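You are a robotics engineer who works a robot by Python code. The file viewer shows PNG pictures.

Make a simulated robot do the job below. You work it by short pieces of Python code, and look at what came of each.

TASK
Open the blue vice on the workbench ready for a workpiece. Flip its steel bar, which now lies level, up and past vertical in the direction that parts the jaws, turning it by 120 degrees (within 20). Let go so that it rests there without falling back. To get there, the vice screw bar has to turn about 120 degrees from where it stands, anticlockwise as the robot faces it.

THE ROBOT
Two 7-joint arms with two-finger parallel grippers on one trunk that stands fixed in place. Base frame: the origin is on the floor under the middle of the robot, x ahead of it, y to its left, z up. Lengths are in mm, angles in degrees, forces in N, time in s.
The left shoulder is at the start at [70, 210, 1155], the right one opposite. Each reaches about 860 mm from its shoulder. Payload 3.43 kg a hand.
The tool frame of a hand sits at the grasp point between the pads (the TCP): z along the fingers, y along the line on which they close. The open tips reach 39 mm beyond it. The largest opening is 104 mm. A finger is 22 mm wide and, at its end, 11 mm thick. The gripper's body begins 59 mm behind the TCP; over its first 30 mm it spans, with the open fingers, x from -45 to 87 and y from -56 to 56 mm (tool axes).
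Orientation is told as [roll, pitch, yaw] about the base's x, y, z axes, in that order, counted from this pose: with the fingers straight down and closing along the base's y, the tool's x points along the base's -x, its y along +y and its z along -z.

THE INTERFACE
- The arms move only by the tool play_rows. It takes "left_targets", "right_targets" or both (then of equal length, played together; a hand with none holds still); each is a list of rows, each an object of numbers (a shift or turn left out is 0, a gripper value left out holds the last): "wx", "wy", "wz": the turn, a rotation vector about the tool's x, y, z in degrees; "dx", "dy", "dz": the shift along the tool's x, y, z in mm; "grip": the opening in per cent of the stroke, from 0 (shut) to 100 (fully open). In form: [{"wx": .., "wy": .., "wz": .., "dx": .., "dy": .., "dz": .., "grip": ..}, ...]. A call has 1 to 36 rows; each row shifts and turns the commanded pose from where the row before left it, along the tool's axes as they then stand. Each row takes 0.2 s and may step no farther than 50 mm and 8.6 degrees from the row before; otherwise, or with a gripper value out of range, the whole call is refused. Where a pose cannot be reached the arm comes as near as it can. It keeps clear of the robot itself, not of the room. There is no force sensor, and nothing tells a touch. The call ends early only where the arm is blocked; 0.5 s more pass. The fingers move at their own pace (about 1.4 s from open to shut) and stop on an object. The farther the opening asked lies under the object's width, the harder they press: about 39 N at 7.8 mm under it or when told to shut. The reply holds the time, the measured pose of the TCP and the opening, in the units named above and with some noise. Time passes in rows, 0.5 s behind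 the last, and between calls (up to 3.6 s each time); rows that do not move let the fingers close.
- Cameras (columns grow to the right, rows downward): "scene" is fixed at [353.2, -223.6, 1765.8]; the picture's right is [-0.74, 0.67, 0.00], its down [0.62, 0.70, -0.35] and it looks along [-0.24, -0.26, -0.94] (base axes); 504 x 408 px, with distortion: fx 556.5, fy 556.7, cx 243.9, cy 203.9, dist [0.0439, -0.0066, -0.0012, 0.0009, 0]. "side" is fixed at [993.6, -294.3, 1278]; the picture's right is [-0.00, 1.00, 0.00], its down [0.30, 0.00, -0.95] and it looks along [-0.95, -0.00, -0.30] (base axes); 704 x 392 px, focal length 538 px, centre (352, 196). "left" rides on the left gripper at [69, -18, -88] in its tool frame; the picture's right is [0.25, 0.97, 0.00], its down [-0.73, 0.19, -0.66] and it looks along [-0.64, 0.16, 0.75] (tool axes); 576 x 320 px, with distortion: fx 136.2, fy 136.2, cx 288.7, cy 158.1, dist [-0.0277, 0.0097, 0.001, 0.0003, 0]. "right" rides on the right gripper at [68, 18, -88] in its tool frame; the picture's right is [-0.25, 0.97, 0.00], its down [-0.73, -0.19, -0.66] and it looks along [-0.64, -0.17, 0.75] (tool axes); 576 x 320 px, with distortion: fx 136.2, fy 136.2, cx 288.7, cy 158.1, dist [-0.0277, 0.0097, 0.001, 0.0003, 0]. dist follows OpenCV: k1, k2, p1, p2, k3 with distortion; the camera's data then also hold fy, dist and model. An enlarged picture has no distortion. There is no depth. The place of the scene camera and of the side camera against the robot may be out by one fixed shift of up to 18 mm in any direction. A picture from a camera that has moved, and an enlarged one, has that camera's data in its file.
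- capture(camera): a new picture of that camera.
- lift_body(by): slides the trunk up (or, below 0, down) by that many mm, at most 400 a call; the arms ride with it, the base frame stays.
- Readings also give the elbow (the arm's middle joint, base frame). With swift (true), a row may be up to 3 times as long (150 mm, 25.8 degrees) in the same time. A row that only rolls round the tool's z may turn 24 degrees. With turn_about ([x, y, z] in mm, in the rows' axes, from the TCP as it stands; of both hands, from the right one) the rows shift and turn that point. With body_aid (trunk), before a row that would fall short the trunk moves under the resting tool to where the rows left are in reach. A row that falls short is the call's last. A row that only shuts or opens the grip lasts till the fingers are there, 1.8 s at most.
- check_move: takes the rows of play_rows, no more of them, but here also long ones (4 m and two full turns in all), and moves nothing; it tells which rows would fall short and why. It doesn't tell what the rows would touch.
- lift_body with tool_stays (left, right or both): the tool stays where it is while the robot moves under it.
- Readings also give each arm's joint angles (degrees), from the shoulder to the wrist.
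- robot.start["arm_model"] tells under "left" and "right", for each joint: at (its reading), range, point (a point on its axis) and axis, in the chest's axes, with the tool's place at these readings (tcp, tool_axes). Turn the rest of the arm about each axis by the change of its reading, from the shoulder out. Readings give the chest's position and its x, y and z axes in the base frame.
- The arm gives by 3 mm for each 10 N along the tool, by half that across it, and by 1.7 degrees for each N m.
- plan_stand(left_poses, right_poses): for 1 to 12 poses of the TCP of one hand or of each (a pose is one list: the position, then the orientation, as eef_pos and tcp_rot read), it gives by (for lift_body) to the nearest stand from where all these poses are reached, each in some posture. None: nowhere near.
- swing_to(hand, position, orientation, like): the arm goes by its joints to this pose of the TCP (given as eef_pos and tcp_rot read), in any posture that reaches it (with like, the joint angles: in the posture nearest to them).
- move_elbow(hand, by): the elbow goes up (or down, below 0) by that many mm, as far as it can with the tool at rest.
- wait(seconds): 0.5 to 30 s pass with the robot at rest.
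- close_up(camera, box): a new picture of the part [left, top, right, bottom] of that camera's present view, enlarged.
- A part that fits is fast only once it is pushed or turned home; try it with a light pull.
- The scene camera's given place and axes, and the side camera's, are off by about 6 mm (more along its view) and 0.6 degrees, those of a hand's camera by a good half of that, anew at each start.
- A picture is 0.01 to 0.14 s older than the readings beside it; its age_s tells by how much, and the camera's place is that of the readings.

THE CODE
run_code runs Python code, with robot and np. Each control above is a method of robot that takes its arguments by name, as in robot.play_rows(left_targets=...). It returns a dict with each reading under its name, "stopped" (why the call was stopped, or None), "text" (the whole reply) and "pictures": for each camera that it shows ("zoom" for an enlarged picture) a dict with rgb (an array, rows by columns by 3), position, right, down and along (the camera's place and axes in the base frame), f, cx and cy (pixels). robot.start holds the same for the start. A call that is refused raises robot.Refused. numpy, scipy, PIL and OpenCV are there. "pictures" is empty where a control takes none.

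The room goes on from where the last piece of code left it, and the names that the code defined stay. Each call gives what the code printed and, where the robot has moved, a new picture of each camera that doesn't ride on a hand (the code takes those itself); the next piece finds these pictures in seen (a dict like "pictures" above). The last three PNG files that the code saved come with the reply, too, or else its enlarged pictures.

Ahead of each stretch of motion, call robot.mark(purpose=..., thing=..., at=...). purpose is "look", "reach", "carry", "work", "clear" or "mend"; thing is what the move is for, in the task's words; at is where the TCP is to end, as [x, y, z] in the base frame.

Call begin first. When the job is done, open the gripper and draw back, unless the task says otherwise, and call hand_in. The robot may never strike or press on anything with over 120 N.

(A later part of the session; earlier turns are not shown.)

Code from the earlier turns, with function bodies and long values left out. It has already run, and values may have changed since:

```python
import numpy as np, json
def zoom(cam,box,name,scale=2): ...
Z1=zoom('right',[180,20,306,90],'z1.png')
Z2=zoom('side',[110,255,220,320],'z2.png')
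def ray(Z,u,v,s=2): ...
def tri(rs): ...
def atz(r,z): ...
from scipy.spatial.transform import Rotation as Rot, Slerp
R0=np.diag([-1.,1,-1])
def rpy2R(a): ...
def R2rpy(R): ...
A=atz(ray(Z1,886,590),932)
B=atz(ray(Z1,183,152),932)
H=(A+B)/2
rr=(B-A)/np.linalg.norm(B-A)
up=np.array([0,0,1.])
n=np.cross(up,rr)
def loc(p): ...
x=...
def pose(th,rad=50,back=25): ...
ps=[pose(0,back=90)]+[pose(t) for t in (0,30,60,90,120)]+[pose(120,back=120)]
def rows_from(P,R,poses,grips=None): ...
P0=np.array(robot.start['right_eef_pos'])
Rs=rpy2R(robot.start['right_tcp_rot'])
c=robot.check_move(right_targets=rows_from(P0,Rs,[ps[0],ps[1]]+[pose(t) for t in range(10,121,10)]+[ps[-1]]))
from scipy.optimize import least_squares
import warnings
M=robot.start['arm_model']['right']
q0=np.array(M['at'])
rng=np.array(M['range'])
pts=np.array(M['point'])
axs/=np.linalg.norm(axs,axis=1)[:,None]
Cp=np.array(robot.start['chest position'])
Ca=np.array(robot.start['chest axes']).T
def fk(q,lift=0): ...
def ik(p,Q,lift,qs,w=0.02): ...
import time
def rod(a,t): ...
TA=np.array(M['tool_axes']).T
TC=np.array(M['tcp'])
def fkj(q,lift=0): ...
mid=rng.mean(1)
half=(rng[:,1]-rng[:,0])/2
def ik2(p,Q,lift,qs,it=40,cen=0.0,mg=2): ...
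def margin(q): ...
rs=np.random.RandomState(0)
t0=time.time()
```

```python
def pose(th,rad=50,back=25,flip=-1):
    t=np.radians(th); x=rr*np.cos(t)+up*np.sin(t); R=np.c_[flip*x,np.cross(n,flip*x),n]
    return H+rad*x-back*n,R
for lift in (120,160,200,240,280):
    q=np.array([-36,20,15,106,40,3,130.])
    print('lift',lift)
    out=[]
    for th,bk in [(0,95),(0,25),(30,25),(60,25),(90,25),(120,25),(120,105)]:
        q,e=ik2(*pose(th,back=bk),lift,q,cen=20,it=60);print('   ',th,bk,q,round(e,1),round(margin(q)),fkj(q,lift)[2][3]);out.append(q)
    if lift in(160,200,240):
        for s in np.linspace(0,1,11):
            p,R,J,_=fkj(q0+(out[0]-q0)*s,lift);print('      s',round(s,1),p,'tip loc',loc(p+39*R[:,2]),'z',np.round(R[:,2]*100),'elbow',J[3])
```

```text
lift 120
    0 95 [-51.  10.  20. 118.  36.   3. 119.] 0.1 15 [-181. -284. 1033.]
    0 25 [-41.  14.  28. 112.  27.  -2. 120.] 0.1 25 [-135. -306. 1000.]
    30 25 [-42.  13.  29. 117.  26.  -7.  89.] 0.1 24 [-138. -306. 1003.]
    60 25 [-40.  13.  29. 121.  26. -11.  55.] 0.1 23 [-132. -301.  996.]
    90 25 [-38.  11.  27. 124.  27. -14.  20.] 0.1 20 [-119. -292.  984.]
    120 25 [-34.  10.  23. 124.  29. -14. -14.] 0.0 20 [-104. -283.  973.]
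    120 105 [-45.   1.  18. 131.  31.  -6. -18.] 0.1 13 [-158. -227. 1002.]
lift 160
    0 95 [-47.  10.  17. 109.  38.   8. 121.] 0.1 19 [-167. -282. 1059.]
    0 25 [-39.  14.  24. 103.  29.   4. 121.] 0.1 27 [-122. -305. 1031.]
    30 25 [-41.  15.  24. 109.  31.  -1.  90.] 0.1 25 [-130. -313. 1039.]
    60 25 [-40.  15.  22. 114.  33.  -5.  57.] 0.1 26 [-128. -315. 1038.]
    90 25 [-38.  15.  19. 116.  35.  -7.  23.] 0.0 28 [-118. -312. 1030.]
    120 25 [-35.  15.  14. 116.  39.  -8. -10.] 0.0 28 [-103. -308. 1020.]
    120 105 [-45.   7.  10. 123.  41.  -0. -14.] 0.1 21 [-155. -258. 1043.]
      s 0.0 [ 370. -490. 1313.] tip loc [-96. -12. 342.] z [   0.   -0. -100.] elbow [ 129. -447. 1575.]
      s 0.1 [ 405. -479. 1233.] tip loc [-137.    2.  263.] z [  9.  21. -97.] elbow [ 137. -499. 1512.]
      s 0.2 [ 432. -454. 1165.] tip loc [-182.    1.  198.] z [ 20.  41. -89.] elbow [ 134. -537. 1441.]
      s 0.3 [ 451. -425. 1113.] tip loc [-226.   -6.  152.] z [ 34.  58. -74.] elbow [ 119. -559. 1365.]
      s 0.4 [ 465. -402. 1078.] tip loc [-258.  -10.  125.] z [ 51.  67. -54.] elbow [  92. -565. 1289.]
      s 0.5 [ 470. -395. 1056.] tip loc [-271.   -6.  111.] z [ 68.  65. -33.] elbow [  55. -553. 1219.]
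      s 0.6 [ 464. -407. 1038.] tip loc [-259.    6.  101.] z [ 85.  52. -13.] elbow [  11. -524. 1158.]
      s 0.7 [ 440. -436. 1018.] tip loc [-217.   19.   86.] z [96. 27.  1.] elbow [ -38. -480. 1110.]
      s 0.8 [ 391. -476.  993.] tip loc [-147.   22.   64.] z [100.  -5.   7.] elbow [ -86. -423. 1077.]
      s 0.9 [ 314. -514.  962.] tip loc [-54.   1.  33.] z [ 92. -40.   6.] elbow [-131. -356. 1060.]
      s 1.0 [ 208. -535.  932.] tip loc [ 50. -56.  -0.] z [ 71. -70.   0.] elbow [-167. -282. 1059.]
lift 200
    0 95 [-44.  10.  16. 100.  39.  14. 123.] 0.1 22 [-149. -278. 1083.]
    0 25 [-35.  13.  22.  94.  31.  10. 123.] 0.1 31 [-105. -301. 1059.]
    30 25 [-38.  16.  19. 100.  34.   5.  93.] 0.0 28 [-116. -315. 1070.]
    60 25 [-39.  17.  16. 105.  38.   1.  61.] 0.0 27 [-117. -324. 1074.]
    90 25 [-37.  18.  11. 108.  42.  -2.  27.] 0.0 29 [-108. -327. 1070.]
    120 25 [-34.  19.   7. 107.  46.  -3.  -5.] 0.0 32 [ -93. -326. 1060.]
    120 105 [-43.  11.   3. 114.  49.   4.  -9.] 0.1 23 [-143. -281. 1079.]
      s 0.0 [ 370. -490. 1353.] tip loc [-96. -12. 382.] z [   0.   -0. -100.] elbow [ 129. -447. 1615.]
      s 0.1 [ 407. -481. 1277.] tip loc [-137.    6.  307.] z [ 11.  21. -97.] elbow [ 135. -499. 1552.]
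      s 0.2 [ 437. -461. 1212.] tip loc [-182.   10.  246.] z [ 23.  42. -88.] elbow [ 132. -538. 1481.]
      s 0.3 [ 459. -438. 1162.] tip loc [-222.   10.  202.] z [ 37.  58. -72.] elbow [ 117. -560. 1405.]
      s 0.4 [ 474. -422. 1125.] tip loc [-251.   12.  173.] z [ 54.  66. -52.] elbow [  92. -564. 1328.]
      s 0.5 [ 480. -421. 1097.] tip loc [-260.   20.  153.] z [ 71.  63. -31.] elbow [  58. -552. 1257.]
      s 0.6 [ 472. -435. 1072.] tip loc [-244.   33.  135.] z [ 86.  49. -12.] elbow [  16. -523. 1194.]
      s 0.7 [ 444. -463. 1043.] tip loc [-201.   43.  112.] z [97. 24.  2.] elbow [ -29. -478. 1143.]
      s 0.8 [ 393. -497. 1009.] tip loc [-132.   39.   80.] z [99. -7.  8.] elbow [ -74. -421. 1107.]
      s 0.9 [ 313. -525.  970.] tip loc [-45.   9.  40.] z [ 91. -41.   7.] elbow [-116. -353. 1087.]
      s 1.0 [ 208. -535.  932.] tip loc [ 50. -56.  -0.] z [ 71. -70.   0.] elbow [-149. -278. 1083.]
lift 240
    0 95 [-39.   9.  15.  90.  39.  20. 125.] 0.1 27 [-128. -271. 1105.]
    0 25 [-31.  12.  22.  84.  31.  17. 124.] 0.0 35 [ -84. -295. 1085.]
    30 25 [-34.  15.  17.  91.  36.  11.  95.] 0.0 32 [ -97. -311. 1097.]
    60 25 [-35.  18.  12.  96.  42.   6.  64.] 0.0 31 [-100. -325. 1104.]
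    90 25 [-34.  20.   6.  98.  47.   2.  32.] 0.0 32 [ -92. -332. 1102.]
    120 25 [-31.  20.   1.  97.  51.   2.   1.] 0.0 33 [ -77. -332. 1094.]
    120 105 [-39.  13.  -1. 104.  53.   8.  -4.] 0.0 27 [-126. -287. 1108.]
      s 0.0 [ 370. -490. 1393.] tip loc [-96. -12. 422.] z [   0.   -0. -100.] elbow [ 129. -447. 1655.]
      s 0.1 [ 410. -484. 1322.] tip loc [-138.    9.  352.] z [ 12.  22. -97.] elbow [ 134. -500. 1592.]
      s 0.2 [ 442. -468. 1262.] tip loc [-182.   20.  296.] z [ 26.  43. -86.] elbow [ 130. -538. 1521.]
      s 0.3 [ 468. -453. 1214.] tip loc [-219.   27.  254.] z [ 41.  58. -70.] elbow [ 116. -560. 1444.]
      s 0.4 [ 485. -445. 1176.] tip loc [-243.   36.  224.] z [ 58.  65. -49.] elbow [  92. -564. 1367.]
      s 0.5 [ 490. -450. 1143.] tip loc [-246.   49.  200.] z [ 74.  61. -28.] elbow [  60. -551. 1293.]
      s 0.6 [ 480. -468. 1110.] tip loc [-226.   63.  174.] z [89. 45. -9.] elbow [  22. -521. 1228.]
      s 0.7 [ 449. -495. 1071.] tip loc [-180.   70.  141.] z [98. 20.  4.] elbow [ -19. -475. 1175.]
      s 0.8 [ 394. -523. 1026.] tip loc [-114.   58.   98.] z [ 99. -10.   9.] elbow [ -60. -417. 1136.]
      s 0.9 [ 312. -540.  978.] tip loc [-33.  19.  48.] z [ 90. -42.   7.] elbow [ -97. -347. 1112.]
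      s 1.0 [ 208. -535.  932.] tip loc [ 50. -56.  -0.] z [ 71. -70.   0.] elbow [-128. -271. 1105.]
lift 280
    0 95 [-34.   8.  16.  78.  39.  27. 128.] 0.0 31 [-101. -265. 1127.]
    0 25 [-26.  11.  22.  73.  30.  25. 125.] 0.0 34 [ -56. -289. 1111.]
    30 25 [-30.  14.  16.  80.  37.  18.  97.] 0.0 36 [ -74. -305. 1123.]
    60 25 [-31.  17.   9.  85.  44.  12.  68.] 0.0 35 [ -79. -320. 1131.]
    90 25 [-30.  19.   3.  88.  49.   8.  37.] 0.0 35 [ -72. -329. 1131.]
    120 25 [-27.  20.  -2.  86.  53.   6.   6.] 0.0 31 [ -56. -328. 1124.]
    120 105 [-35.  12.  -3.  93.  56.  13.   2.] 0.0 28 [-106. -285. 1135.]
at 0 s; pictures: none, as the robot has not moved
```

```python
def track(q,poses,lift,cen=0):
    out=[];me=0
    for p,Q in poses:
        q,e=ik2(p,Q,lift,q,cen=cen,it=30);out.append(q);me=max(me,e)
    return np.array(out),me
pS,RS,_,_=fkj(q0)
LIFT=200
for cen in (0,3):
    q=q0.copy()
    for l in np.linspace(0,LIFT,11)[1:]:
        q,e=ik2(pS,RS,l,q,cen=cen)
    print('stay',cen,q,round(e,1),fkj(q,LIFT)[2][3])
qstay=q
def bez(P,s):
    P=[np.array(p,float) for p in P]
    while len(P)>1: P=[a+(b-a)*s for a,b in zip(P[:-1],P[1:])]
    return P[0]
def plan(qa,lift,flip,N=18,ctrl=None):
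    pa,Ra,_,_=fkj(qa,lift); pb,Rb=pose(0,back=100,flip=flip)
    qb,_=ik2(pb,Rb,lift,np.array([-40,22,5,100,50,10,125. if flip<0 else -45]),cen=10)
    ss=np.linspace(0,1,N+1)
    path=[bez([pa,pa-60*n-[0,0,60],pb-20*n+[0,0,90],pb],s) for s in ss]
    Q=qa+np.outer(ss,qb-qa)
    def f(x):
        X=np.r_[[qa],x.reshape(-1,7)]
        r=[]
        for i in range(1,N+1):
            p,R,_,_=fkj(X[i],lift); r.append((p-path[i])*(1 if i<N else 5))
        r.append(15*Rot.from_matrix(Rb@R.T).as_rotvec(degrees=True))
        r.append((np.diff(X,axis=0)*1.0).ravel()); r.append((np.diff(X,2,axis=0)*2).ravel())
        r.append((np.maximum(0,np.abs(X[1:]-mid)-(half-15))*2).ravel())
        return np.concatenate(r)
    s=least_squares(f,Q[1:].ravel(),max_nfev=15)
    return np.r_[[qa],s.x.reshape(-1,7)]
for nm,qa in (('stay',qstay),('ride',q0)):
  for flip in (-1,1):
    X=plan(qa,LIFT,flip,N=10)
    print(nm,flip,'joint len',np.linalg.norm(np.diff(X,axis=0),axis=1).sum().round())
    Rp=None
    for x in X:
        p,R,J,_=fkj(x,LIFT);print('  ',x,'tip',loc(p+39*R[:,2]),'z',R[:,2]*100,'el',J[3], 0 if Rp is None else round(np.degrees(Rot.from_matrix(Rp.T@R).magnitude())));Rp=R
```

```text
stay 0 [-19. 118.   3. 111. -64.  19. 121.] 0.0 [ 154. -521. 1507.]
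stay 3 [-18. 122.  -2. 112. -58.  20. 122.] 0.0 [ 158. -511. 1525.]
stay -1 joint len 227.0
   [-18. 122.  -2. 112. -58.  20. 122.] tip [-96. -12. 182.] z [   0.   -0. -100.] el [ 158. -511. 1525.] 0
   [-25. 114.   5.  99. -65.  37. 121.] tip [-96. -40. 164.] z [-11.  31. -95.] el [ 161. -533. 1476.] 23
   [-33. 104.  11.  87. -70.  52. 120.] tip [-98. -65. 150.] z [ -9.  62. -78.] el [ 147. -552. 1418.] 24
   [-41.  92.  18.  79. -72.  64. 119.] tip [-97. -81. 138.] z [ 10.  84. -53.] el [ 107. -564. 1353.] 24
   [-47.  78.  25.  76. -68.  71. 118.] tip [-84. -88. 127.] z [ 36.  89. -28.] el [  44. -560. 1293.] 21
   [-51.  63.  33.  77. -60.  72. 116.] tip [-62. -92. 116.] z [ 59.  80. -10.] el [ -28. -533. 1241.] 19
   [-51.  47.  39.  80. -49.  68. 115.] tip [-40. -91.  99.] z [78. 62.  0.] el [ -93. -484. 1195.] 19
   [-50.  32.  43.  85. -37.  60. 113.] tip [-17. -86.  78.] z [93. 35.  6.] el [-140. -414. 1153.] 21
   [-47.  17.  46.  91. -25.  49. 111.] tip [  7. -76.  54.] z [100.   0.   9.] el [-161. -332. 1113.] 22
   [-42.   3.  47.  97. -13.  34. 109.] tip [ 31. -66.  28.] z [ 92. -38.   8.] el [-149. -248. 1077.] 22
   [-33. -10.  47. 102.  -1.  18. 108.] tip [ 50. -61.  -0.] z [ 71. -70.   0.] el [-106. -171. 1048.] 23
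stay 1 joint len 301.0
   [-18. 122.  -2. 112. -58.  20. 122.] tip [-96. -12. 182.] z [   0.   -0. -100.] el [ 158. -511. 1525.] 0
   [-25. 115.   1.  98. -61.  40. 104.] tip [-98. -41. 164.] z [-11.  34. -93.] el [ 162. -530. 1481.] 22
   [-33. 107.   4.  86. -63.  58.  85.] tip [-101.  -67.  151.] z [ -8.  67. -74.] el [ 152. -549. 1426.] 23
   [-40.  95.   9.  78. -61.  73.  66.] tip [-99. -82. 140.] z [ 11.  88. -46.] el [ 116. -563. 1362.] 25
   [-47.  81.  16.  74. -55.  81.  48.] tip [-85. -89. 131.] z [ 35.  92. -19.] el [  55. -562. 1301.] 28
   [-51.  66.  23.  75. -45.  82.  29.] tip [-63. -93. 119.] z [56. 83. -1.] el [ -16. -539. 1249.] 32
   [-52.  51.  30.  78. -33.  77.  10.] tip [-41. -93. 102.] z [75. 65.  9.] el [ -82. -494. 1203.] 34
   [-52.  36.  34.  83. -21.  67.  -9.] tip [-18. -87.  80.] z [92. 38. 12.] el [-134. -431. 1164.] 34
   [-50.  21.  36.  89.  -8.  54. -28.] tip [  6. -77.  56.] z [99.  2. 13.] el [-164. -355. 1129.] 32
   [-46.   8.  36.  95.   3.  37. -47.] tip [ 31. -66.  29.] z [ 92. -37.  10.] el [-163. -277. 1094.] 30
   [-39.  -3.  35. 102.  14.  18. -66.] tip [ 50. -62.  -0.] z [ 71. -70.   0.] el [-133. -206. 1062.] 26
ride -1 joint len 273.0
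   [ -6. 138.   4.  97. -78.  46. 107.] tip [-96. -12. 382.] z [   0.   -0. -100.] el [ 129. -447. 1615.] 0
   [ -8. 133.  -6.  89. -72.  67. 108.] tip [-103.  -42.  358.] z [ -4.  41. -91.] el [ 134. -471. 1589.] 26
   [-13. 126. -14.  84. -67.  85. 110.] tip [-104.  -66.  333.] z [ -4.  74. -67.] el [ 146. -501. 1546.] 26
   [-22. 115. -17.  80. -61. 100. 111.] tip [-102.  -81.  300.] z [  1.  94. -33.] el [ 150. -535. 1477.] 24
   [-32. 101. -10.  76. -52. 109. 112.] tip [-93. -91. 260.] z [10. 99. -0.] el [ 128. -560. 1390.] 20
   [-42.  84.   3.  72. -40. 110. 113.] tip [ -70. -100.  219.] z [24. 95. 22.] el [  69. -563. 1308.] 20
   [-48.  66.  17.  72. -28. 102. 114.] tip [ -43. -105.  176.] z [45. 85. 28.] el [ -11. -538. 1243.] 23
   [-51.  48.  27.  75. -16.  88. 114.] tip [-22. -99. 128.] z [73. 63. 26.] el [ -89. -483. 1191.] 26
   [-51.  30.  32.  83.  -5.  68. 114.] tip [  1. -84.  80.] z [95. 23. 22.] el [-146. -399. 1144.] 28
   [-46.  12.  34.  92.   5.  44. 114.] tip [ 27. -67.  37.] z [ 95. -28.  15.] el [-161. -301. 1100.] 30
   [-39.  -3.  35. 102.  15.  18. 114.] tip [ 50. -61.  -0.] z [ 71. -70.   0.] el [-132. -206. 1062.] 31
ride 1 joint len 323.0
   [ -6. 138.   4.  97. -78.  46. 107.] tip [-96. -12. 382.] z [   0.   -0. -100.] el [ 129. -447. 1615.] 0
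   [ -9. 133.  -6.  89. -73.  67.  89.] tip [-103.  -42.  358.] z [ -5.  40. -91.] el [ 138. -469. 1590.] 25
   [-15. 127. -13.  83. -69.  86.  72.] tip [-105.  -66.  333.] z [ -5.  74. -67.] el [ 153. -499. 1546.] 25
   [-24. 116. -15.  79. -63. 101.  55.] tip [-106.  -80.  299.] z [  1.  94. -34.] el [ 158. -533. 1477.] 26
   [-35. 101.  -7.  75. -55. 109.  37.] tip [-96. -90. 260.] z [12. 99. -0.] el [ 132. -559. 1390.] 29
   [-44.  84.   6.  73. -44. 109.  20.] tip [-70. -99. 220.] z [26. 94. 21.] el [  68. -563. 1309.] 34
   [-50.  66.  19.  73. -33. 101.   3.] tip [ -42. -105.  176.] z [47. 84. 27.] el [ -14. -539. 1247.] 38
   [-52.  48.  29.  76. -20.  86. -15.] tip [-21. -99. 127.] z [74. 63. 24.] el [ -92. -483. 1194.] 39
   [-51.  29.  34.  83.  -9.  67. -32.] tip [  1. -84.  79.] z [95. 23. 20.] el [-148. -399. 1146.] 38
   [-46.  12.  35.  92.   3.  44. -49.] tip [ 27. -66.  37.] z [ 95. -27.  14.] el [-162. -300. 1100.] 35
   [-38.  -3.  35. 102.  14.  18. -66.] tip [ 50. -61.  -0.] z [ 71. -70.   0.] el [-132. -206. 1061.] 31
at 0 s; pictures: none, as the robot has not moved
```

```python
robot.mark(purpose='reach',thing='steel bar of the blue vice',at=[float(v) for v in pose(0,back=100)[0].round()])
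r=robot.lift_body(by=200,tool_stays='right')
print(r['text'])
st=r
```

```text
time: 3.5
left_eef_pos: [307.8, -38.4, 1308.2]
left_tcp_rot: [0.2, 0.1, 0.0]
left_opening: 103.9
left_joint angles: [135.1, 4.4, -86.9, 120.3, -68.5, 41.0, -144.6]
left_elbow: [320.1, 207.1, 1608.2]
right_eef_pos: [372.6, -493.1, 1149.2]
right_tcp_rot: [0.1, 0.2, 0.0]
right_opening: 103.8
right_joint angles: [-18.6, 118.6, 3.1, 111.2, -63.7, 18.9, 121.2]
right_elbow: [153.2, -521.6, 1508.2]
trunk travel left (down, up): [-850.0, 90.0]
chest position: [4.3, -3.1, 1353.4]
chest axes: [[1.0, 0.0, -0.0028], [0.0, 1.0, 0.0022], [0.0028, -0.0022, 1.0]]
at 3 s; pictures: scene, side
```

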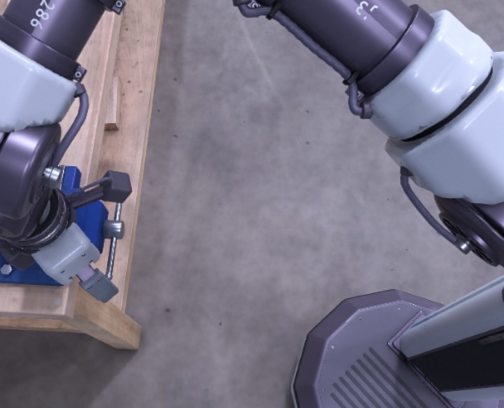

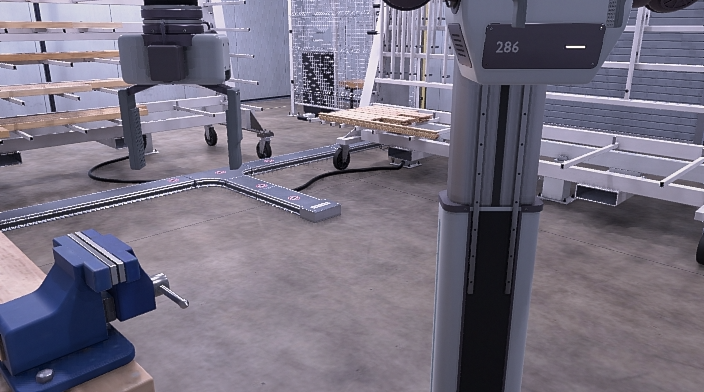

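```python
qa=np.array(st['right_joint angles']);Pa=np.array(st['right_eef_pos']);Ra=rpy2R(st['right_tcp_rot'])
pb,Rb=pose(0,back=100)
X=plan(qa,LIFT,-1,N=10)
Rj=[fkj(x,LIFT)[1] for x in X];Rj[0]=Ra;Rj[-1]=Rb
from scipy.spatial.transform import RotationSpline
sp=RotationSpline(np.linspace(0,1,11),Rot.from_matrix(Rj)); geo=Slerp([0,1],Rot.from_matrix([Ra,Rb]))
print('geodesic',np.degrees(Rot.from_matrix(Ra.T@Rb).magnitude()))
def mkpath(w,N):
    out=[]
    for u in np.linspace(0,1,N+1)[1:]:
        s=0.65*u+0.35*(0.5-0.5*np.cos(np.pi*u))
        g=geo(s);d=(g.inv()*sp(s)).as_rotvec()
        out.append((bez([Pa,Pa-60*n-[0,0,60],pb-20*n+[0,0,90],pb],s),(g*Rot.from_rotvec(w*d)).as_matrix()))
    return out
for w in (0,0.3,0.6,1):
    pa_=mkpath(w,24)
    rest=[pose(0)]+[pose(t) for t in range(15,121,15)]+[pose(120,back=110)]
    rows=rows_from(Pa,Ra,pa_+rest)
    Qs,me=track(qa,pa_+rest,LIFT,cen=3)
    print(w,'maxrot',max(np.linalg.norm([r['wx'],r['wy'],r['wz']]) for r in rows[:24]).round(1),'err',round(me,1),'minmargin',round(min(margin(q) for q in Qs)),'maxdq',np.abs(np.diff(Qs[:24],axis=0)).max().round(),Qs[23],Qs[-1])
    print('   ',robot.check_move(right_targets=rows)['text'])
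```

```text
geodesic 148.49202614252025
0 maxrot 7.4 err 120.3 minmargin 2 maxdq 26.0 [  42.   83. -145.  115.   82.  -45.  170.] [-41.  25. -15. 113.  71.  -0.  -5.]
    right hand would fall short: row 15, 16, 17, 18, 19, 20, 21, 22, 23, 24, 25, 26, 27, 28, 29, 30, 31, 32, 33, 34 (row 15: joint 3, 5 at its end (1 is at the shoulder); short by 13.0 mm and 6.0 degrees; another posture of the arm reaches the last pose; with body_aid the robot looks for a place from which the rows are in reach)
0.3 maxrot 7.9 err 120.3 minmargin 2 maxdq 31.0 [  42.   83. -145.  115.   82.  -45.  170.] [-41.  25. -15. 113.  71.  -0.  -5.]
    right hand would fall short: row 15, 16, 17, 18, 19, 20, 21, 22, 23, 24, 25, 26, 27, 28, 29, 30, 31, 32, 33, 34 (row 15: joint 3, 5 at its end (1 is at the shoulder); short by 10.0 mm and 4.0 degrees; another posture of the arm reaches the last pose; with body_aid the robot looks for a place from which the rows are in reach)
0.6 maxrot 8.7 err 120.3 minmargin 2 maxdq 32.0 [  42.   83. -145.  115.   82.  -45.  170.] [-41.  25. -15. 113.  71.  -0.  -5.]
    right hand would fall short: row 17, 18, 19, 20, 21, 22, 23, 24, 25, 26, 27, 28, 29, 30, 31, 32, 33, 34 (row 17: joint 2, 3 at its end (1 is at the shoulder); short by 16.0 mm and 9.0 degrees; another posture of the arm reaches the last pose; with body_aid the robot looks for a place from which the rows are in reach)
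1 maxrot 10.6 err 0.4 minmargin 4 maxdq 22.0 [-22. -17.  68. 101. -24.  17.  98.] [-36. -13.  34. 116.  10.   9. -19.]
    right hand would fall short: row 23 (row 23: the arm would meet the robot's body; short by 3.0 mm and 3.0 degrees; another posture of the arm reaches the last pose; with body_aid the robot looks for a place from which the rows are in reach)
at 3 s; pictures: scene, side
```

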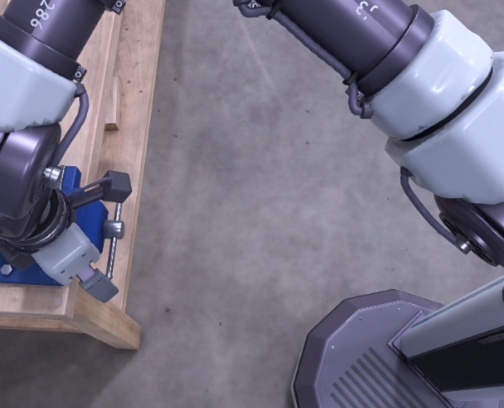

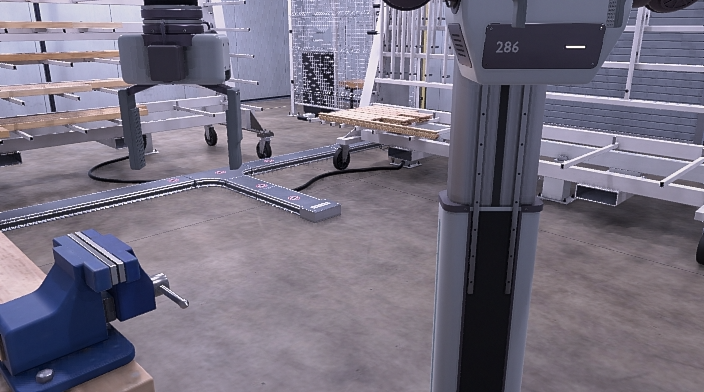

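```python
from scipy.interpolate import CubicSpline
def plan2(qa,lift,flip,N=10,j2=16,back=100,wn=4):
    pa,Ra_,_,_=fkj(qa,lift); pb,Rb=pose(0,back=back,flip=flip)
    qb,_=ik2(pb,Rb,lift,np.array([-42,j2,5,100,50,10,125. if flip<0 else -45]),cen=0)
    ss=np.linspace(0,1,N+1)
    path=[bez([pa,pa-60*n-[0,0,60],pb-20*n+[0,0,90],pb],s) for s in ss]
    Q=qa+np.outer(ss,qb-qa)
    def f(x):
        X=np.r_[[qa],x.reshape(-1,7)]
        r=[];Jp=None
        for i in range(0,N+1):
            p,R,_,Jc=fkj(X[i],lift); r.append((p-path[i])*(0.15 if i<N else 5))
            if i>0:
                Jm=(Jc+Jp)/2;dq=X[i]-X[i-1]
                r.append(wn*(dq-Jm.T@np.linalg.solve(Jm@Jm.T,Jm@dq)))
            Jp=Jc
        r.append(15*Rot.from_matrix(Rb@R.T).as_rotvec(degrees=True))
        r.append([5*(X[-1,1]-j2)])
        r.append((np.diff(X,axis=0)*1.0).ravel()); r.append((np.diff(X,2,axis=0)*2).ravel())
        r.append((np.maximum(0,np.abs(X[1:]-mid)-(half-15))*2).ravel())
        return np.concatenate(r)
    s=least_squares(f,Q[1:].ravel(),max_nfev=25)
    return np.r_[[qa],s.x.reshape(-1,7)]
def topath(X,N,flip,back=100):
    cs=CubicSpline(np.linspace(0,1,len(X)),X)
    pb,Rb=pose(0,back=back,flip=flip)
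    p0,Q0,_,_=fkj(X[0],LIFT);p1,Q1,_,_=fkj(X[-1],LIFT)
    d0=Rot.from_matrix(Ra@Q0.T).as_rotvec();d1=Rot.from_matrix(Rb@Q1.T).as_rotvec()
    S=np.linspace(0,1,201);F=[]
    for s in S:
        p,R,_,_=fkj(cs(s),LIFT)
        F.append((p+(1-s)*(Pa-p0)+s*(pb-p1),Rot.from_rotvec((1-s)*d0+s*d1).as_matrix()@R))
    L=np.r_[0,np.cumsum([np.hypot(np.degrees(Rot.from_matrix(a[1].T@b[1]).magnitude()),np.linalg.norm(a[0]-b[0])/6) for a,b in zip(F[:-1],F[1:])])]
    wts=np.ones(N);wts[:2]=[.4,.75];wts[-3:]=[.85,.6,.3]
    tg=np.cumsum(wts)/wts.sum()*L[-1];out=[]
    for s in np.interp(tg,L,S):
        p,R,_,_=fkj(cs(s),LIFT)
        out.append((p+(1-s)*(Pa-p0)+s*(pb-p1),Rot.from_rotvec((1-s)*d0+s*d1).as_matrix()@R))
    out[-1]=(pb,Rb)
    return out
cands={}
for flip,j2 in ((-1,8),(-1,18),(1,15)):
    X=plan2(qa,LIFT,flip,j2=j2);cands[flip,j2]=X
    print(flip,j2,'joint len',np.linalg.norm(np.diff(X,axis=0),axis=1).sum().round());Rp=None;tot=0
    for x in X:
        p,R,J,_=fkj(x,LIFT);a=0 if Rp is None else round(np.degrees(Rot.from_matrix(Rp.T@R).magnitude()));tot+=a;Rp=R
        print('  ',x,'tip',loc(p+39*R[:,2]),'z',R[:,2]*100,'el',J[3],a)
    pa_=topath(X,28,flip)
    rest=[pose(0,flip=flip)]+[pose(t,flip=flip) for t in range(20,121,20)]+[pose(120,back=110,flip=flip)]
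    print(tot,robot.check_move(right_targets=rows_from(Pa,Ra,pa_+rest))['text'])
```

```text
-1 8 joint len 160.0
   [-19. 119.   3. 111. -64.  19. 121.] tip [-96. -12. 182.] z [   0.   -0. -100.] el [ 154. -521. 1508.] 0
   [-28. 109.   6. 107. -52.  20. 123.] tip [-144.  -25.  120.] z [  9.  25. -97.] el [ 153. -544. 1448.] 16
   [-36.  99.   9. 104. -39.  21. 124.] tip [-175.  -37.   72.] z [ 22.  44. -87.] el [ 131. -560. 1387.] 16
   [-42.  87.   9. 102. -26.  23. 125.] tip [-189.  -45.   39.] z [ 42.  56. -71.] el [  84. -565. 1325.] 18
   [-45.  72.  11. 101. -16.  23. 124.] tip [-183.  -42.   23.] z [ 65.  54. -53.] el [  16. -549. 1260.] 19
   [-49.  57.  15. 100.  -5.  23. 123.] tip [-152.  -29.   22.] z [ 85.  39. -36.] el [ -52. -512. 1211.] 19
   [-51.  44.  18. 101.   4.  22. 122.] tip [-100.  -20.   25.] z [ 97.  14. -22.] el [-107. -462. 1177.] 18
   [-52.  32.  20. 101.  13.  21. 122.] tip [-45. -21.  27.] z [ 98. -12. -12.] el [-144. -408. 1151.] 17
   [-51.  22.  21. 101.  20.  19. 121.] tip [  2. -30.  24.] z [ 93. -36.  -6.] el [-162. -354. 1127.] 15
   [-47.  14.  21. 101.  27.  17. 121.] tip [ 33. -44.  15.] z [ 84. -55.  -2.] el [-163. -305. 1103.] 13
   [-43.   6.  20. 101.  33.  15. 121.] tip [ 50. -61.   0.] z [ 71. -70.  -0.] el [-150. -257. 1079.] 12
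163 every row is in reach
-1 18 joint len 164.0
   [-19. 119.   3. 111. -64.  19. 121.] tip [-96. -12. 182.] z [   0.   -0. -100.] el [ 154. -521. 1508.] 0
   [-28. 108.   7. 109. -49.  15. 123.] tip [-155.  -16.  112.] z [ 16.  22. -96.] el [ 151. -546. 1442.] 16
   [-38.  98.   9. 107. -33.  11. 126.] tip [-190.  -21.   60.] z [ 34.  37. -86.] el [ 126. -561. 1378.] 17
   [-44.  86.   7. 106. -16.   9. 127.] tip [-198.  -24.   26.] z [ 55.  42. -72.] el [  78. -564. 1320.] 19
   [-48.  71.   8. 106.  -3.   7. 127.] tip [-181.  -18.   13.] z [ 76.  35. -55.] el [   9. -547. 1259.] 21
   [-51.  57.   9. 106.   9.   6. 127.] tip [-142.   -7.   15.] z [ 91.  15. -39.] el [ -56. -511. 1213.] 20
   [-52.  45.  10. 106.  20.   6. 126.] tip [-87.  -3.  21.] z [ 96.  -9. -26.] el [-106. -465. 1180.] 18
   [-52.  35.  11. 106.  29.   7. 126.] tip [-32. -11.  22.] z [ 94. -31. -16.] el [-138. -418. 1155.] 15
   [-51.  27.  10. 104.  36.   8. 127.] tip [ 11. -26.  18.] z [ 87. -48. -10.] el [-155. -376. 1134.] 12
   [-49.  21.   9. 102.  43.  10. 127.] tip [ 37. -43.  10.] z [ 79. -61.  -5.] el [-158. -339. 1114.] 10
   [-45.  15.   8. 100.  48.  12. 127.] tip [ 50. -61.   0.] z [ 71. -70.  -0.] el [-152. -305. 1093.] 8
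156 every row is in reach
1 15 joint len 247.0
   [-19. 119.   3. 111. -64.  19. 121.] tip [-96. -12. 182.] z [   0.   -0. -100.] el [ 154. -521. 1508.] 0
   [-25. 113.   3. 106. -56.  25. 103.] tip [-117.  -31.  138.] z [ -1.  22. -98.] el [ 158. -535. 1471.] 19
   [-31. 107.   3. 101. -48.  31.  85.] tip [-135.  -48.   98.] z [  3.  42. -91.] el [ 152. -548. 1431.] 19
   [-37.  99.   3.  97. -37.  36.  68.] tip [-149.  -62.   63.] z [ 13.  59. -80.] el [ 131. -560. 1384.] 19
   [-43.  89.   3.  94. -24.  40.  51.] tip [-157.  -68.   35.] z [ 31.  69. -65.] el [  90. -565. 1332.] 20
   [-47.  76.   5.  92. -11.  40.  33.] tip [-151.  -64.   17.] z [ 56.  68. -48.] el [  30. -555. 1277.] 22
   [-51.  63.   8.  92.   2.  39.  16.] tip [-126.  -50.   11.] z [ 79.  52. -32.] el [ -35. -527. 1231.] 24
   [-52.  50.   9.  92.  16.  34.  -1.] tip [-83. -35.  12.] z [ 96.  23. -18.] el [ -91. -483. 1193.] 25
   [-52.  37.   9.  94.  28.  28. -18.] tip [-33. -30.  14.] z [ 99. -10.  -7.] el [-131. -428. 1159.] 25
   [-49.  26.   8.  96.  39.  20. -35.] tip [ 14. -38.  12.] z [ 90. -43.  -0.] el [-150. -370. 1125.] 23
   [-45.  16.   7.  99.  49.  12. -53.] tip [ 50. -61.  -0.] z [ 71. -70.   0.] el [-151. -308. 1093.] 21
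217 right hand would fall short: row 36 (row 36: joint 5, 7 at its end (1 is at the shoulder); short by 82.0 mm and 1.0 degrees; another posture of the arm reaches the last pose; with body_aid the robot looks for a place from which the rows are in reach)
at 3 s; pictures: scene, side
```

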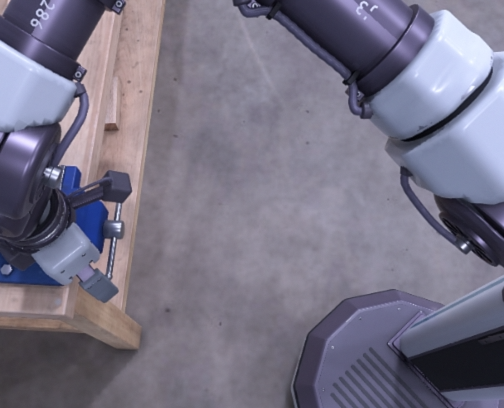

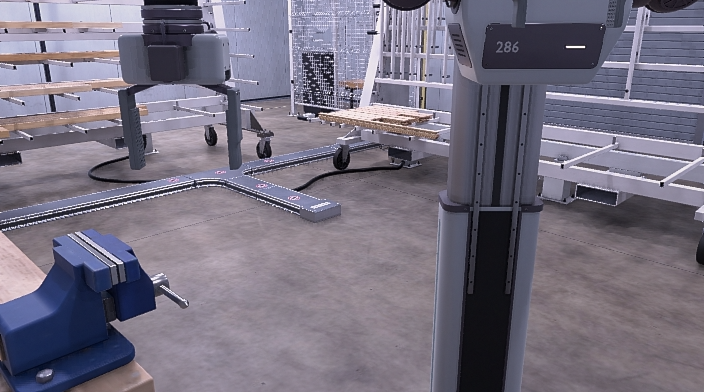

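```python
def handpts(p,R,half_open):
    L=[[x,y*(half_open+11),z] for x in(-11,11) for y in(-1,1) for z in(39,)]+[[0,0,39]]+[[x,y,z] for x in(-45,87) for y in(-60,60) for z in(-59,-130)]+[[0,0,-200]]
    return p+np.array(L)@R.T
Bm=np.c_[rr,n,up]
boxes=[([-85,-12,-16],[85,20,16]),([-70,12,-80],[70,260,75]),([-135,35,-900],[900,700,-65])]
def clear(p,R,ho):
    L=(handpts(p,R,ho)-H)@Bm;d=[]
    for lo,hi in boxes:
        e=np.maximum(np.array(lo)-L,L-np.array(hi))
        d.append(np.where(e.max(1)>0,np.linalg.norm(np.maximum(e,0),axis=1),e.max(1)))
    return np.min(d,axis=0)
def plan3(qa,lift,flip,N=12,j2=12,back=100,wn=4,wp=0.25):
    pa,Ra_,_,_=fkj(qa,lift); pb,Rb=pose(0,back=back,flip=flip)
    qb,_=ik2(pb,Rb,lift,np.array([-42,j2,5,100,50,10,125.]),cen=0)
    ss=np.linspace(0,1,N+1)
    path=[bez([pa,pa-60*n-[0,0,60],pb-20*n+[0,0,90],pb],s) for s in ss]
    Q=qa+np.outer(ss,qb-qa)
    def f(x):
        X=np.r_[[qa],x.reshape(-1,7)]
        r=[];Jp=None
        for i in range(0,N+1):
            p,R,_,Jc=fkj(X[i],lift); r.append((p-path[i])*(wp if i<N else 5))
            r.append(2*np.maximum(0,48-clear(p,R,52-26*ss[i])))
            if i>0:
                Jm=(Jc+Jp)/2;dq=X[i]-X[i-1]
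                r.append(wn*(dq-Jm.T@np.linalg.solve(Jm@Jm.T,Jm@dq)))
            Jp=Jc
        r.append(15*Rot.from_matrix(Rb@R.T).as_rotvec(degrees=True))
        r.append([5*(X[-1,1]-j2)])
        r.append((np.diff(X,axis=0)*1.0).ravel()); r.append((np.diff(X,2,axis=0)*2).ravel())
        r.append((np.maximum(0,np.abs(X[1:]-mid)-(half-15))*2).ravel())
        return np.concatenate(r)
    s=least_squares(f,Q[1:].ravel(),max_nfev=25)
    return np.r_[[qa],s.x.reshape(-1,7)]
X=plan3(qa,LIFT,-1)
for x in X:
    p,R,J,_=fkj(x,LIFT);print('  ',x,'tip',loc(p+39*R[:,2]),'z',R[:,2]*100,'el',J[3])
N=27
pa_=topath(X,N,-1)
grips=list(np.round(np.linspace(100,45,N+1)[1:]))
rowsA=rows_from(Pa,Ra,pa_,grips)
print([round(np.linalg.norm([r['wx'],r['wy'],r['wz']]),1) for r in rowsA])
print([round(np.linalg.norm([r['dx'],r['dy'],r['dz']])) for r in rowsA])
print([round(clear(p,R,g*0.52).min()) for (p,R),g in zip(pa_,grips)])
rest=[pose(0)]+[pose(t) for t in range(20,121,20)]+[pose(120,back=110)]
print(robot.check_move(right_targets=rows_from(Pa,Ra,pa_+rest))['text'])
```

```text
[-19. 119.   3. 111. -64.  19. 121.] tip [-96. -12. 182.] z [   0.   -0. -100.] el [ 154. -521. 1508.]
   [-26. 115.   6. 106. -59.  27. 122.] tip [-119.  -32.  150.] z [ -4.  19. -98.] el [ 166. -530. 1480.]
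   [-34. 111.   9. 101. -52.  34. 123.] tip [-143.  -51.  120.] z [ -4.  39. -92.] el [ 169. -540. 1447.]
   [-43. 105.  12.  98. -43.  40. 124.] tip [-161.  -66.   91.] z [  2.  58. -82.] el [ 159. -551. 1407.]
   [-49.  97.  15.  96. -31.  44. 124.] tip [-183.  -75.   81.] z [ 16.  73. -67.] el [ 129. -561. 1367.]
   [-52.  87.  17.  97. -18.  47. 125.] tip [-201.  -73.   96.] z [ 38.  81. -46.] el [  79. -565. 1325.]
   [-51.  72.  20.  99.  -8.  48. 124.] tip [-202.  -59.  132.] z [ 61.  77. -20.] el [  12. -551. 1272.]
   [-54.  55.  20. 100.  -0.  46. 125.] tip [-150.  -68.  100.] z [82. 57. -6.] el [ -72. -506. 1217.]
   [-56.  40.  19.  99.   7.  40. 127.] tip [-88. -72.  55.] z [96. 26. -4.] el [-134. -445. 1183.]
   [-55.  29.  20.  99.  14.  34. 127.] tip [-36. -68.  33.] z [100.  -5.  -3.] el [-166. -388. 1157.]
   [-53.  20.  19. 100.  21.  27. 126.] tip [  5. -65.  19.] z [ 95. -31.  -2.] el [-176. -341. 1134.]
   [-49.  13.  19. 100.  28.  21. 124.] tip [ 34. -61.  10.] z [ 85. -53.  -0.] el [-170. -302. 1108.]
   [-44.   8.  18. 101.  35.  15. 122.] tip [ 50. -61.   0.] z [ 71. -70.  -0.] el [-152. -266. 1082.]
[np.float64(2.9), np.float64(5.5), np.float64(7.3), np.float64(7.4), np.float64(7.4), np.float64(7.6), np.float64(8.0), np.float64(8.2), np.float64(8.3), np.float64(8.2), np.float64(8.0), np.float64(8.1), np.float64(7.9), np.float64(7.3), np.float64(7.0), np.float64(7.0), np.float64(7.1), np.float64(7.2), np.float64(7.4), np.float64(7.6), np.float64(7.7), np.float64(7.8), np.float64(7.9), np.float64(8.1), np.float64(7.0), np.float64(4.9), np.float64(2.5)]
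[10, 18, 24, 23, 23, 20, 14, 9, 5, 9, 13, 11, 13, 24, 28, 27, 26, 25, 23, 20, 19, 18, 15, 12, 8, 5, 3]
[92, 72, 51, 44, 55, 61, 50, 45, 45, 47, 50, 48, 34, 21, 39, 39, 48, 46, 47, 47, 47, 47, 47, 47, 48, 48, 49]
every row is in reach
at 3 s; pictures: scene, side
```

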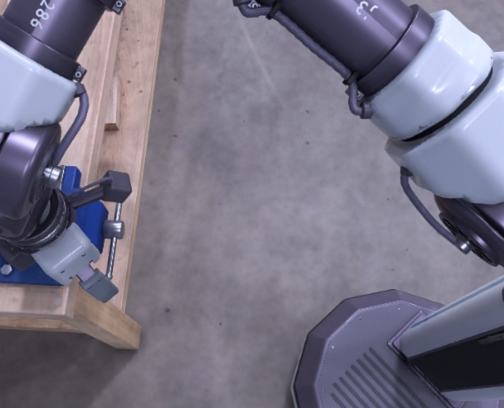

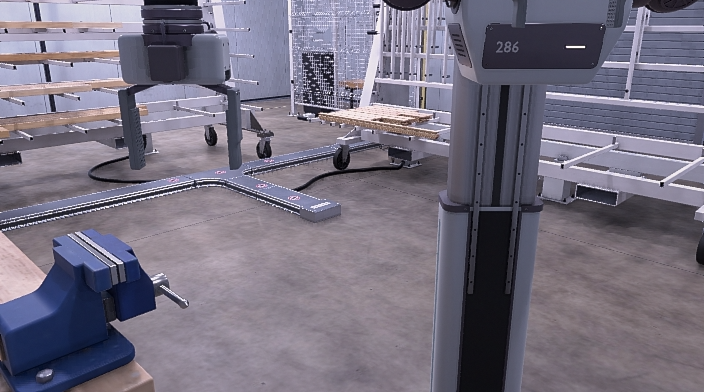

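```python
def handpts(p,R,ho):
    L=[[x,y*(ho+11),z] for x in(-11,11) for y in(-1,1) for z in(39,-10)]+[[0,0,39]]+[[x,y,z] for x in(-45,0,45,95) for y in(-62,0,62) for z in(-59,-95,-130)]+[[x,y,z] for x in(-50,50) for y in(-50,50) for z in(-170,-220)]
    return p+np.array(L)@R.T
gv=Rot.from_matrix(Rb@Ra.T).as_rotvec()
def curve(x,s):
    p=bez([Pa,Pa+x[0:3],pb+x[3:6],pb],s)
    dv=bez([np.zeros(3),np.radians(x[6:9]),np.radians(x[9:12]),np.zeros(3)],s)
    return p,(Rot.from_rotvec(dv)*Rot.from_rotvec(gv*s)).as_matrix()@Ra
NS=16;SS=np.linspace(0,1,NS+1)
def simple_track(q,poses):
    out=[q]
    for p,Q in poses:
        for k in range(3):
            a,b,_,Jc=fkj(q,LIFT)
            e=np.r_[p-a,3*Rot.from_matrix(Q@b.T).as_rotvec(degrees=True)]
            q=q+Jc.T@np.linalg.solve(Jc@Jc.T+0.01*np.eye(6),e)
        out.append(q)
    return np.array(out)
def cost(x):
    ps=[curve(x,s) for s in SS]
    Q=simple_track(qa,ps[1:])
    r=[np.diff(Q,axis=0).ravel(),0.35*np.diff([p for p,_ in ps],axis=0).ravel(),[3*max(0,10-Q[-1,1])],
       (2*np.maximum(0,np.abs(Q[1:]-mid)-(half-15))).ravel(),
       [1.0*max(0,(60 if s<0.85 else 48)-clear(p,R,52-28*s).min()) for (p,R),s in zip(ps,SS)],
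       0.7*np.array([np.degrees(Rot.from_matrix(a[1].T@b[1]).magnitude()) for a,b in zip(ps[:-1],ps[1:])])]
    return np.concatenate(r)
# seed from the earlier joint plan
Xs=cands[-1,8];Fs=[fkj(x,LIFT) for x in Xs]
def seedf(x):
    r=[]
    for s,F in zip(np.linspace(0,1,11),Fs):
        p,R=curve(x,s);r+=[0.3*(p-F[0]-np.sin(np.pi*s)*(np.array([0,0,70])-30*n)),Rot.from_matrix(R@F[1].T).as_rotvec(degrees=True)]
    return np.concatenate(r)
x0=least_squares(seedf,np.zeros(12)).x
s=least_squares(cost,x0,diff_step=None,max_nfev=40,x_scale=10);xo=s.x;print(x0,xo,s.cost)
def resample(x,N):
    S=np.linspace(0,1,201);F=[curve(x,s) for s in S]
    L=np.r_[0,np.cumsum([np.hypot(np.degrees(Rot.from_matrix(a[1].T@b[1]).magnitude()),np.linalg.norm(a[0]-b[0])/8) for a,b in zip(F[:-1],F[1:])])]
    wts=np.ones(N);wts[:2]=[.4,.75];wts[-3:]=[.85,.6,.3]
    return [curve(x,s) for s in np.interp(np.cumsum(wts)/wts.sum()*L[-1],L,S)]
N=26;pa_=resample(xo,N);grips=list(np.round(np.linspace(100,45,N+1)[1:]))
rowsA=rows_from(Pa,Ra,pa_,grips);Q=simple_track(qa,pa_)[1:]
for (p,R),g,rw,q in zip(pa_,grips,rowsA,Q):
    print(loc(p),R[:,2]*100,'clr',round(clear(p,R,g*.52).min()),round(float(np.linalg.norm([rw['wx'],rw['wy'],rw['wz']])),1),round(np.linalg.norm([rw['dx'],rw['dy'],rw['dz']])),q)
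print(robot.check_move(right_targets=rows_from(Pa,Ra,pa_+rest))['text'])
```

```text
[  84.  226. -168.   40.  -28.  160.   55.   17.   34.    7.  -42.    4.] [155. 127. -98.  25.  68. 159.  46.   6.  -1.  12.   1.  74.] 6073.592992270487
[-103.   -7.  214.] [   1.    4. -100.] clr 97 2.7 8 [-21. 118.   4. 109. -62.  20. 121.]
[-116.   -6.  207.] [  5.  11. -99.] clr 86 5.0 14 [-21. 115.   5. 108. -60.  21. 123.]
[-131.   -6.  198.] [ 10.  19. -98.] clr 74 6.7 18 [-22. 112.   7. 106. -57.  22. 125.]
[-145.   -6.  190.] [ 16.  28. -95.] clr 69 6.8 16 [-22. 108.   7. 106. -55.  23. 127.]
[-156.   -8.  181.] [ 22.  35. -91.] clr 70 6.9 14 [-20. 103.   7. 106. -53.  22. 129.]
[-164.  -12.  172.] [ 29.  42. -86.] clr 76 6.9 12 [-13.  95.   5. 106. -55.  21. 129.]
[-167.  -18.  164.] [ 36.  47. -80.] clr 81 7.0 11 [-18.  81.  21. 105. -67.  16. 126.]
[-163.  -26.  155.] [ 44.  51. -74.] clr 75 6.9 12 [-19.  71.  30. 106. -72.  13. 124.]
[-154.  -37.  147.] [ 51.  53. -67.] clr 66 6.8 16 [-24.  63.  39. 107. -73.  12. 123.]
[-138.  -48.  138.] [ 59.  54. -60.] clr 58 6.6 21 [-28.  55.  46. 109. -74.  12. 121.]
[-119.  -59.  130.] [ 66.  52. -54.] clr 51 6.4 24 [-32.  48.  52. 110. -73.  13. 119.]
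[-98. -70. 121.] [ 73.  48. -48.] clr 51 6.4 25 [-35.  41.  56. 111. -72.  14. 117.]
[-77. -79. 112.] [ 80.  43. -43.] clr 57 6.4 24 [-37.  34.  60. 111. -70.  15. 115.]
[-58. -86. 103.] [ 85.  36. -38.] clr 57 6.5 23 [-39.  28.  62. 111. -68.  16. 113.]
[-40. -92.  94.] [ 90.  27. -33.] clr 57 6.6 21 [-39.  23.  64. 110. -65.  16. 111.]
[-25. -97.  85.] [ 94.  18. -29.] clr 57 6.7 19 [-39.  17.  65. 109. -63.  16. 110.]
[ -11. -100.   75.] [ 96.   8. -25.] clr 57 6.8 17 [-39.  12.  67. 109. -60.  16. 108.]
[   1. -102.   66.] [ 98.  -2. -21.] clr 57 6.8 16 [-37.   7.  68. 108. -57.  16. 107.]
[  12. -103.   56.] [ 98. -13. -17.] clr 57 6.9 14 [-36.   3.  69. 107. -54.  15. 106.]
[  21. -104.   46.] [ 96. -24. -14.] clr 56 6.9 13 [-34.  -2.  70. 107. -50.  15. 104.]
[  29. -104.   37.] [ 93. -34. -11.] clr 55 6.9 13 [-31.  -6.  71. 106. -47.  14. 103.]
[  36. -104.   27.] [ 89. -45.  -8.] clr 53 6.9 12 [-28.  -9.  72. 105. -43.  14. 101.]
[  42. -103.   17.] [ 84. -55.  -5.] clr 52 6.9 11 [-25. -13.  73. 104. -39.  14.  99.]
[  46. -102.    9.] [ 78. -63.  -2.] clr 51 5.9 9 [-21. -15.  73. 103. -35.  15.  97.]
[  49. -101.    3.] [ 74. -68.  -1.] clr 50 4.2 7 [-19. -17.  74. 102. -32.  15.  96.]
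[  50. -100.    0.] [ 71. -70.   0.] clr 49 2.1 3 [-18. -18.  75. 101. -31.  16.  95.]
right hand would fall short: row 24 (row 24: the arm would meet the robot's body; short by 9.0 mm and 6.0 degrees; another posture of the arm reaches the last pose; with body_aid the robot looks for a place from which the rows are in reach)
at 3 s; pictures: scene, side
```

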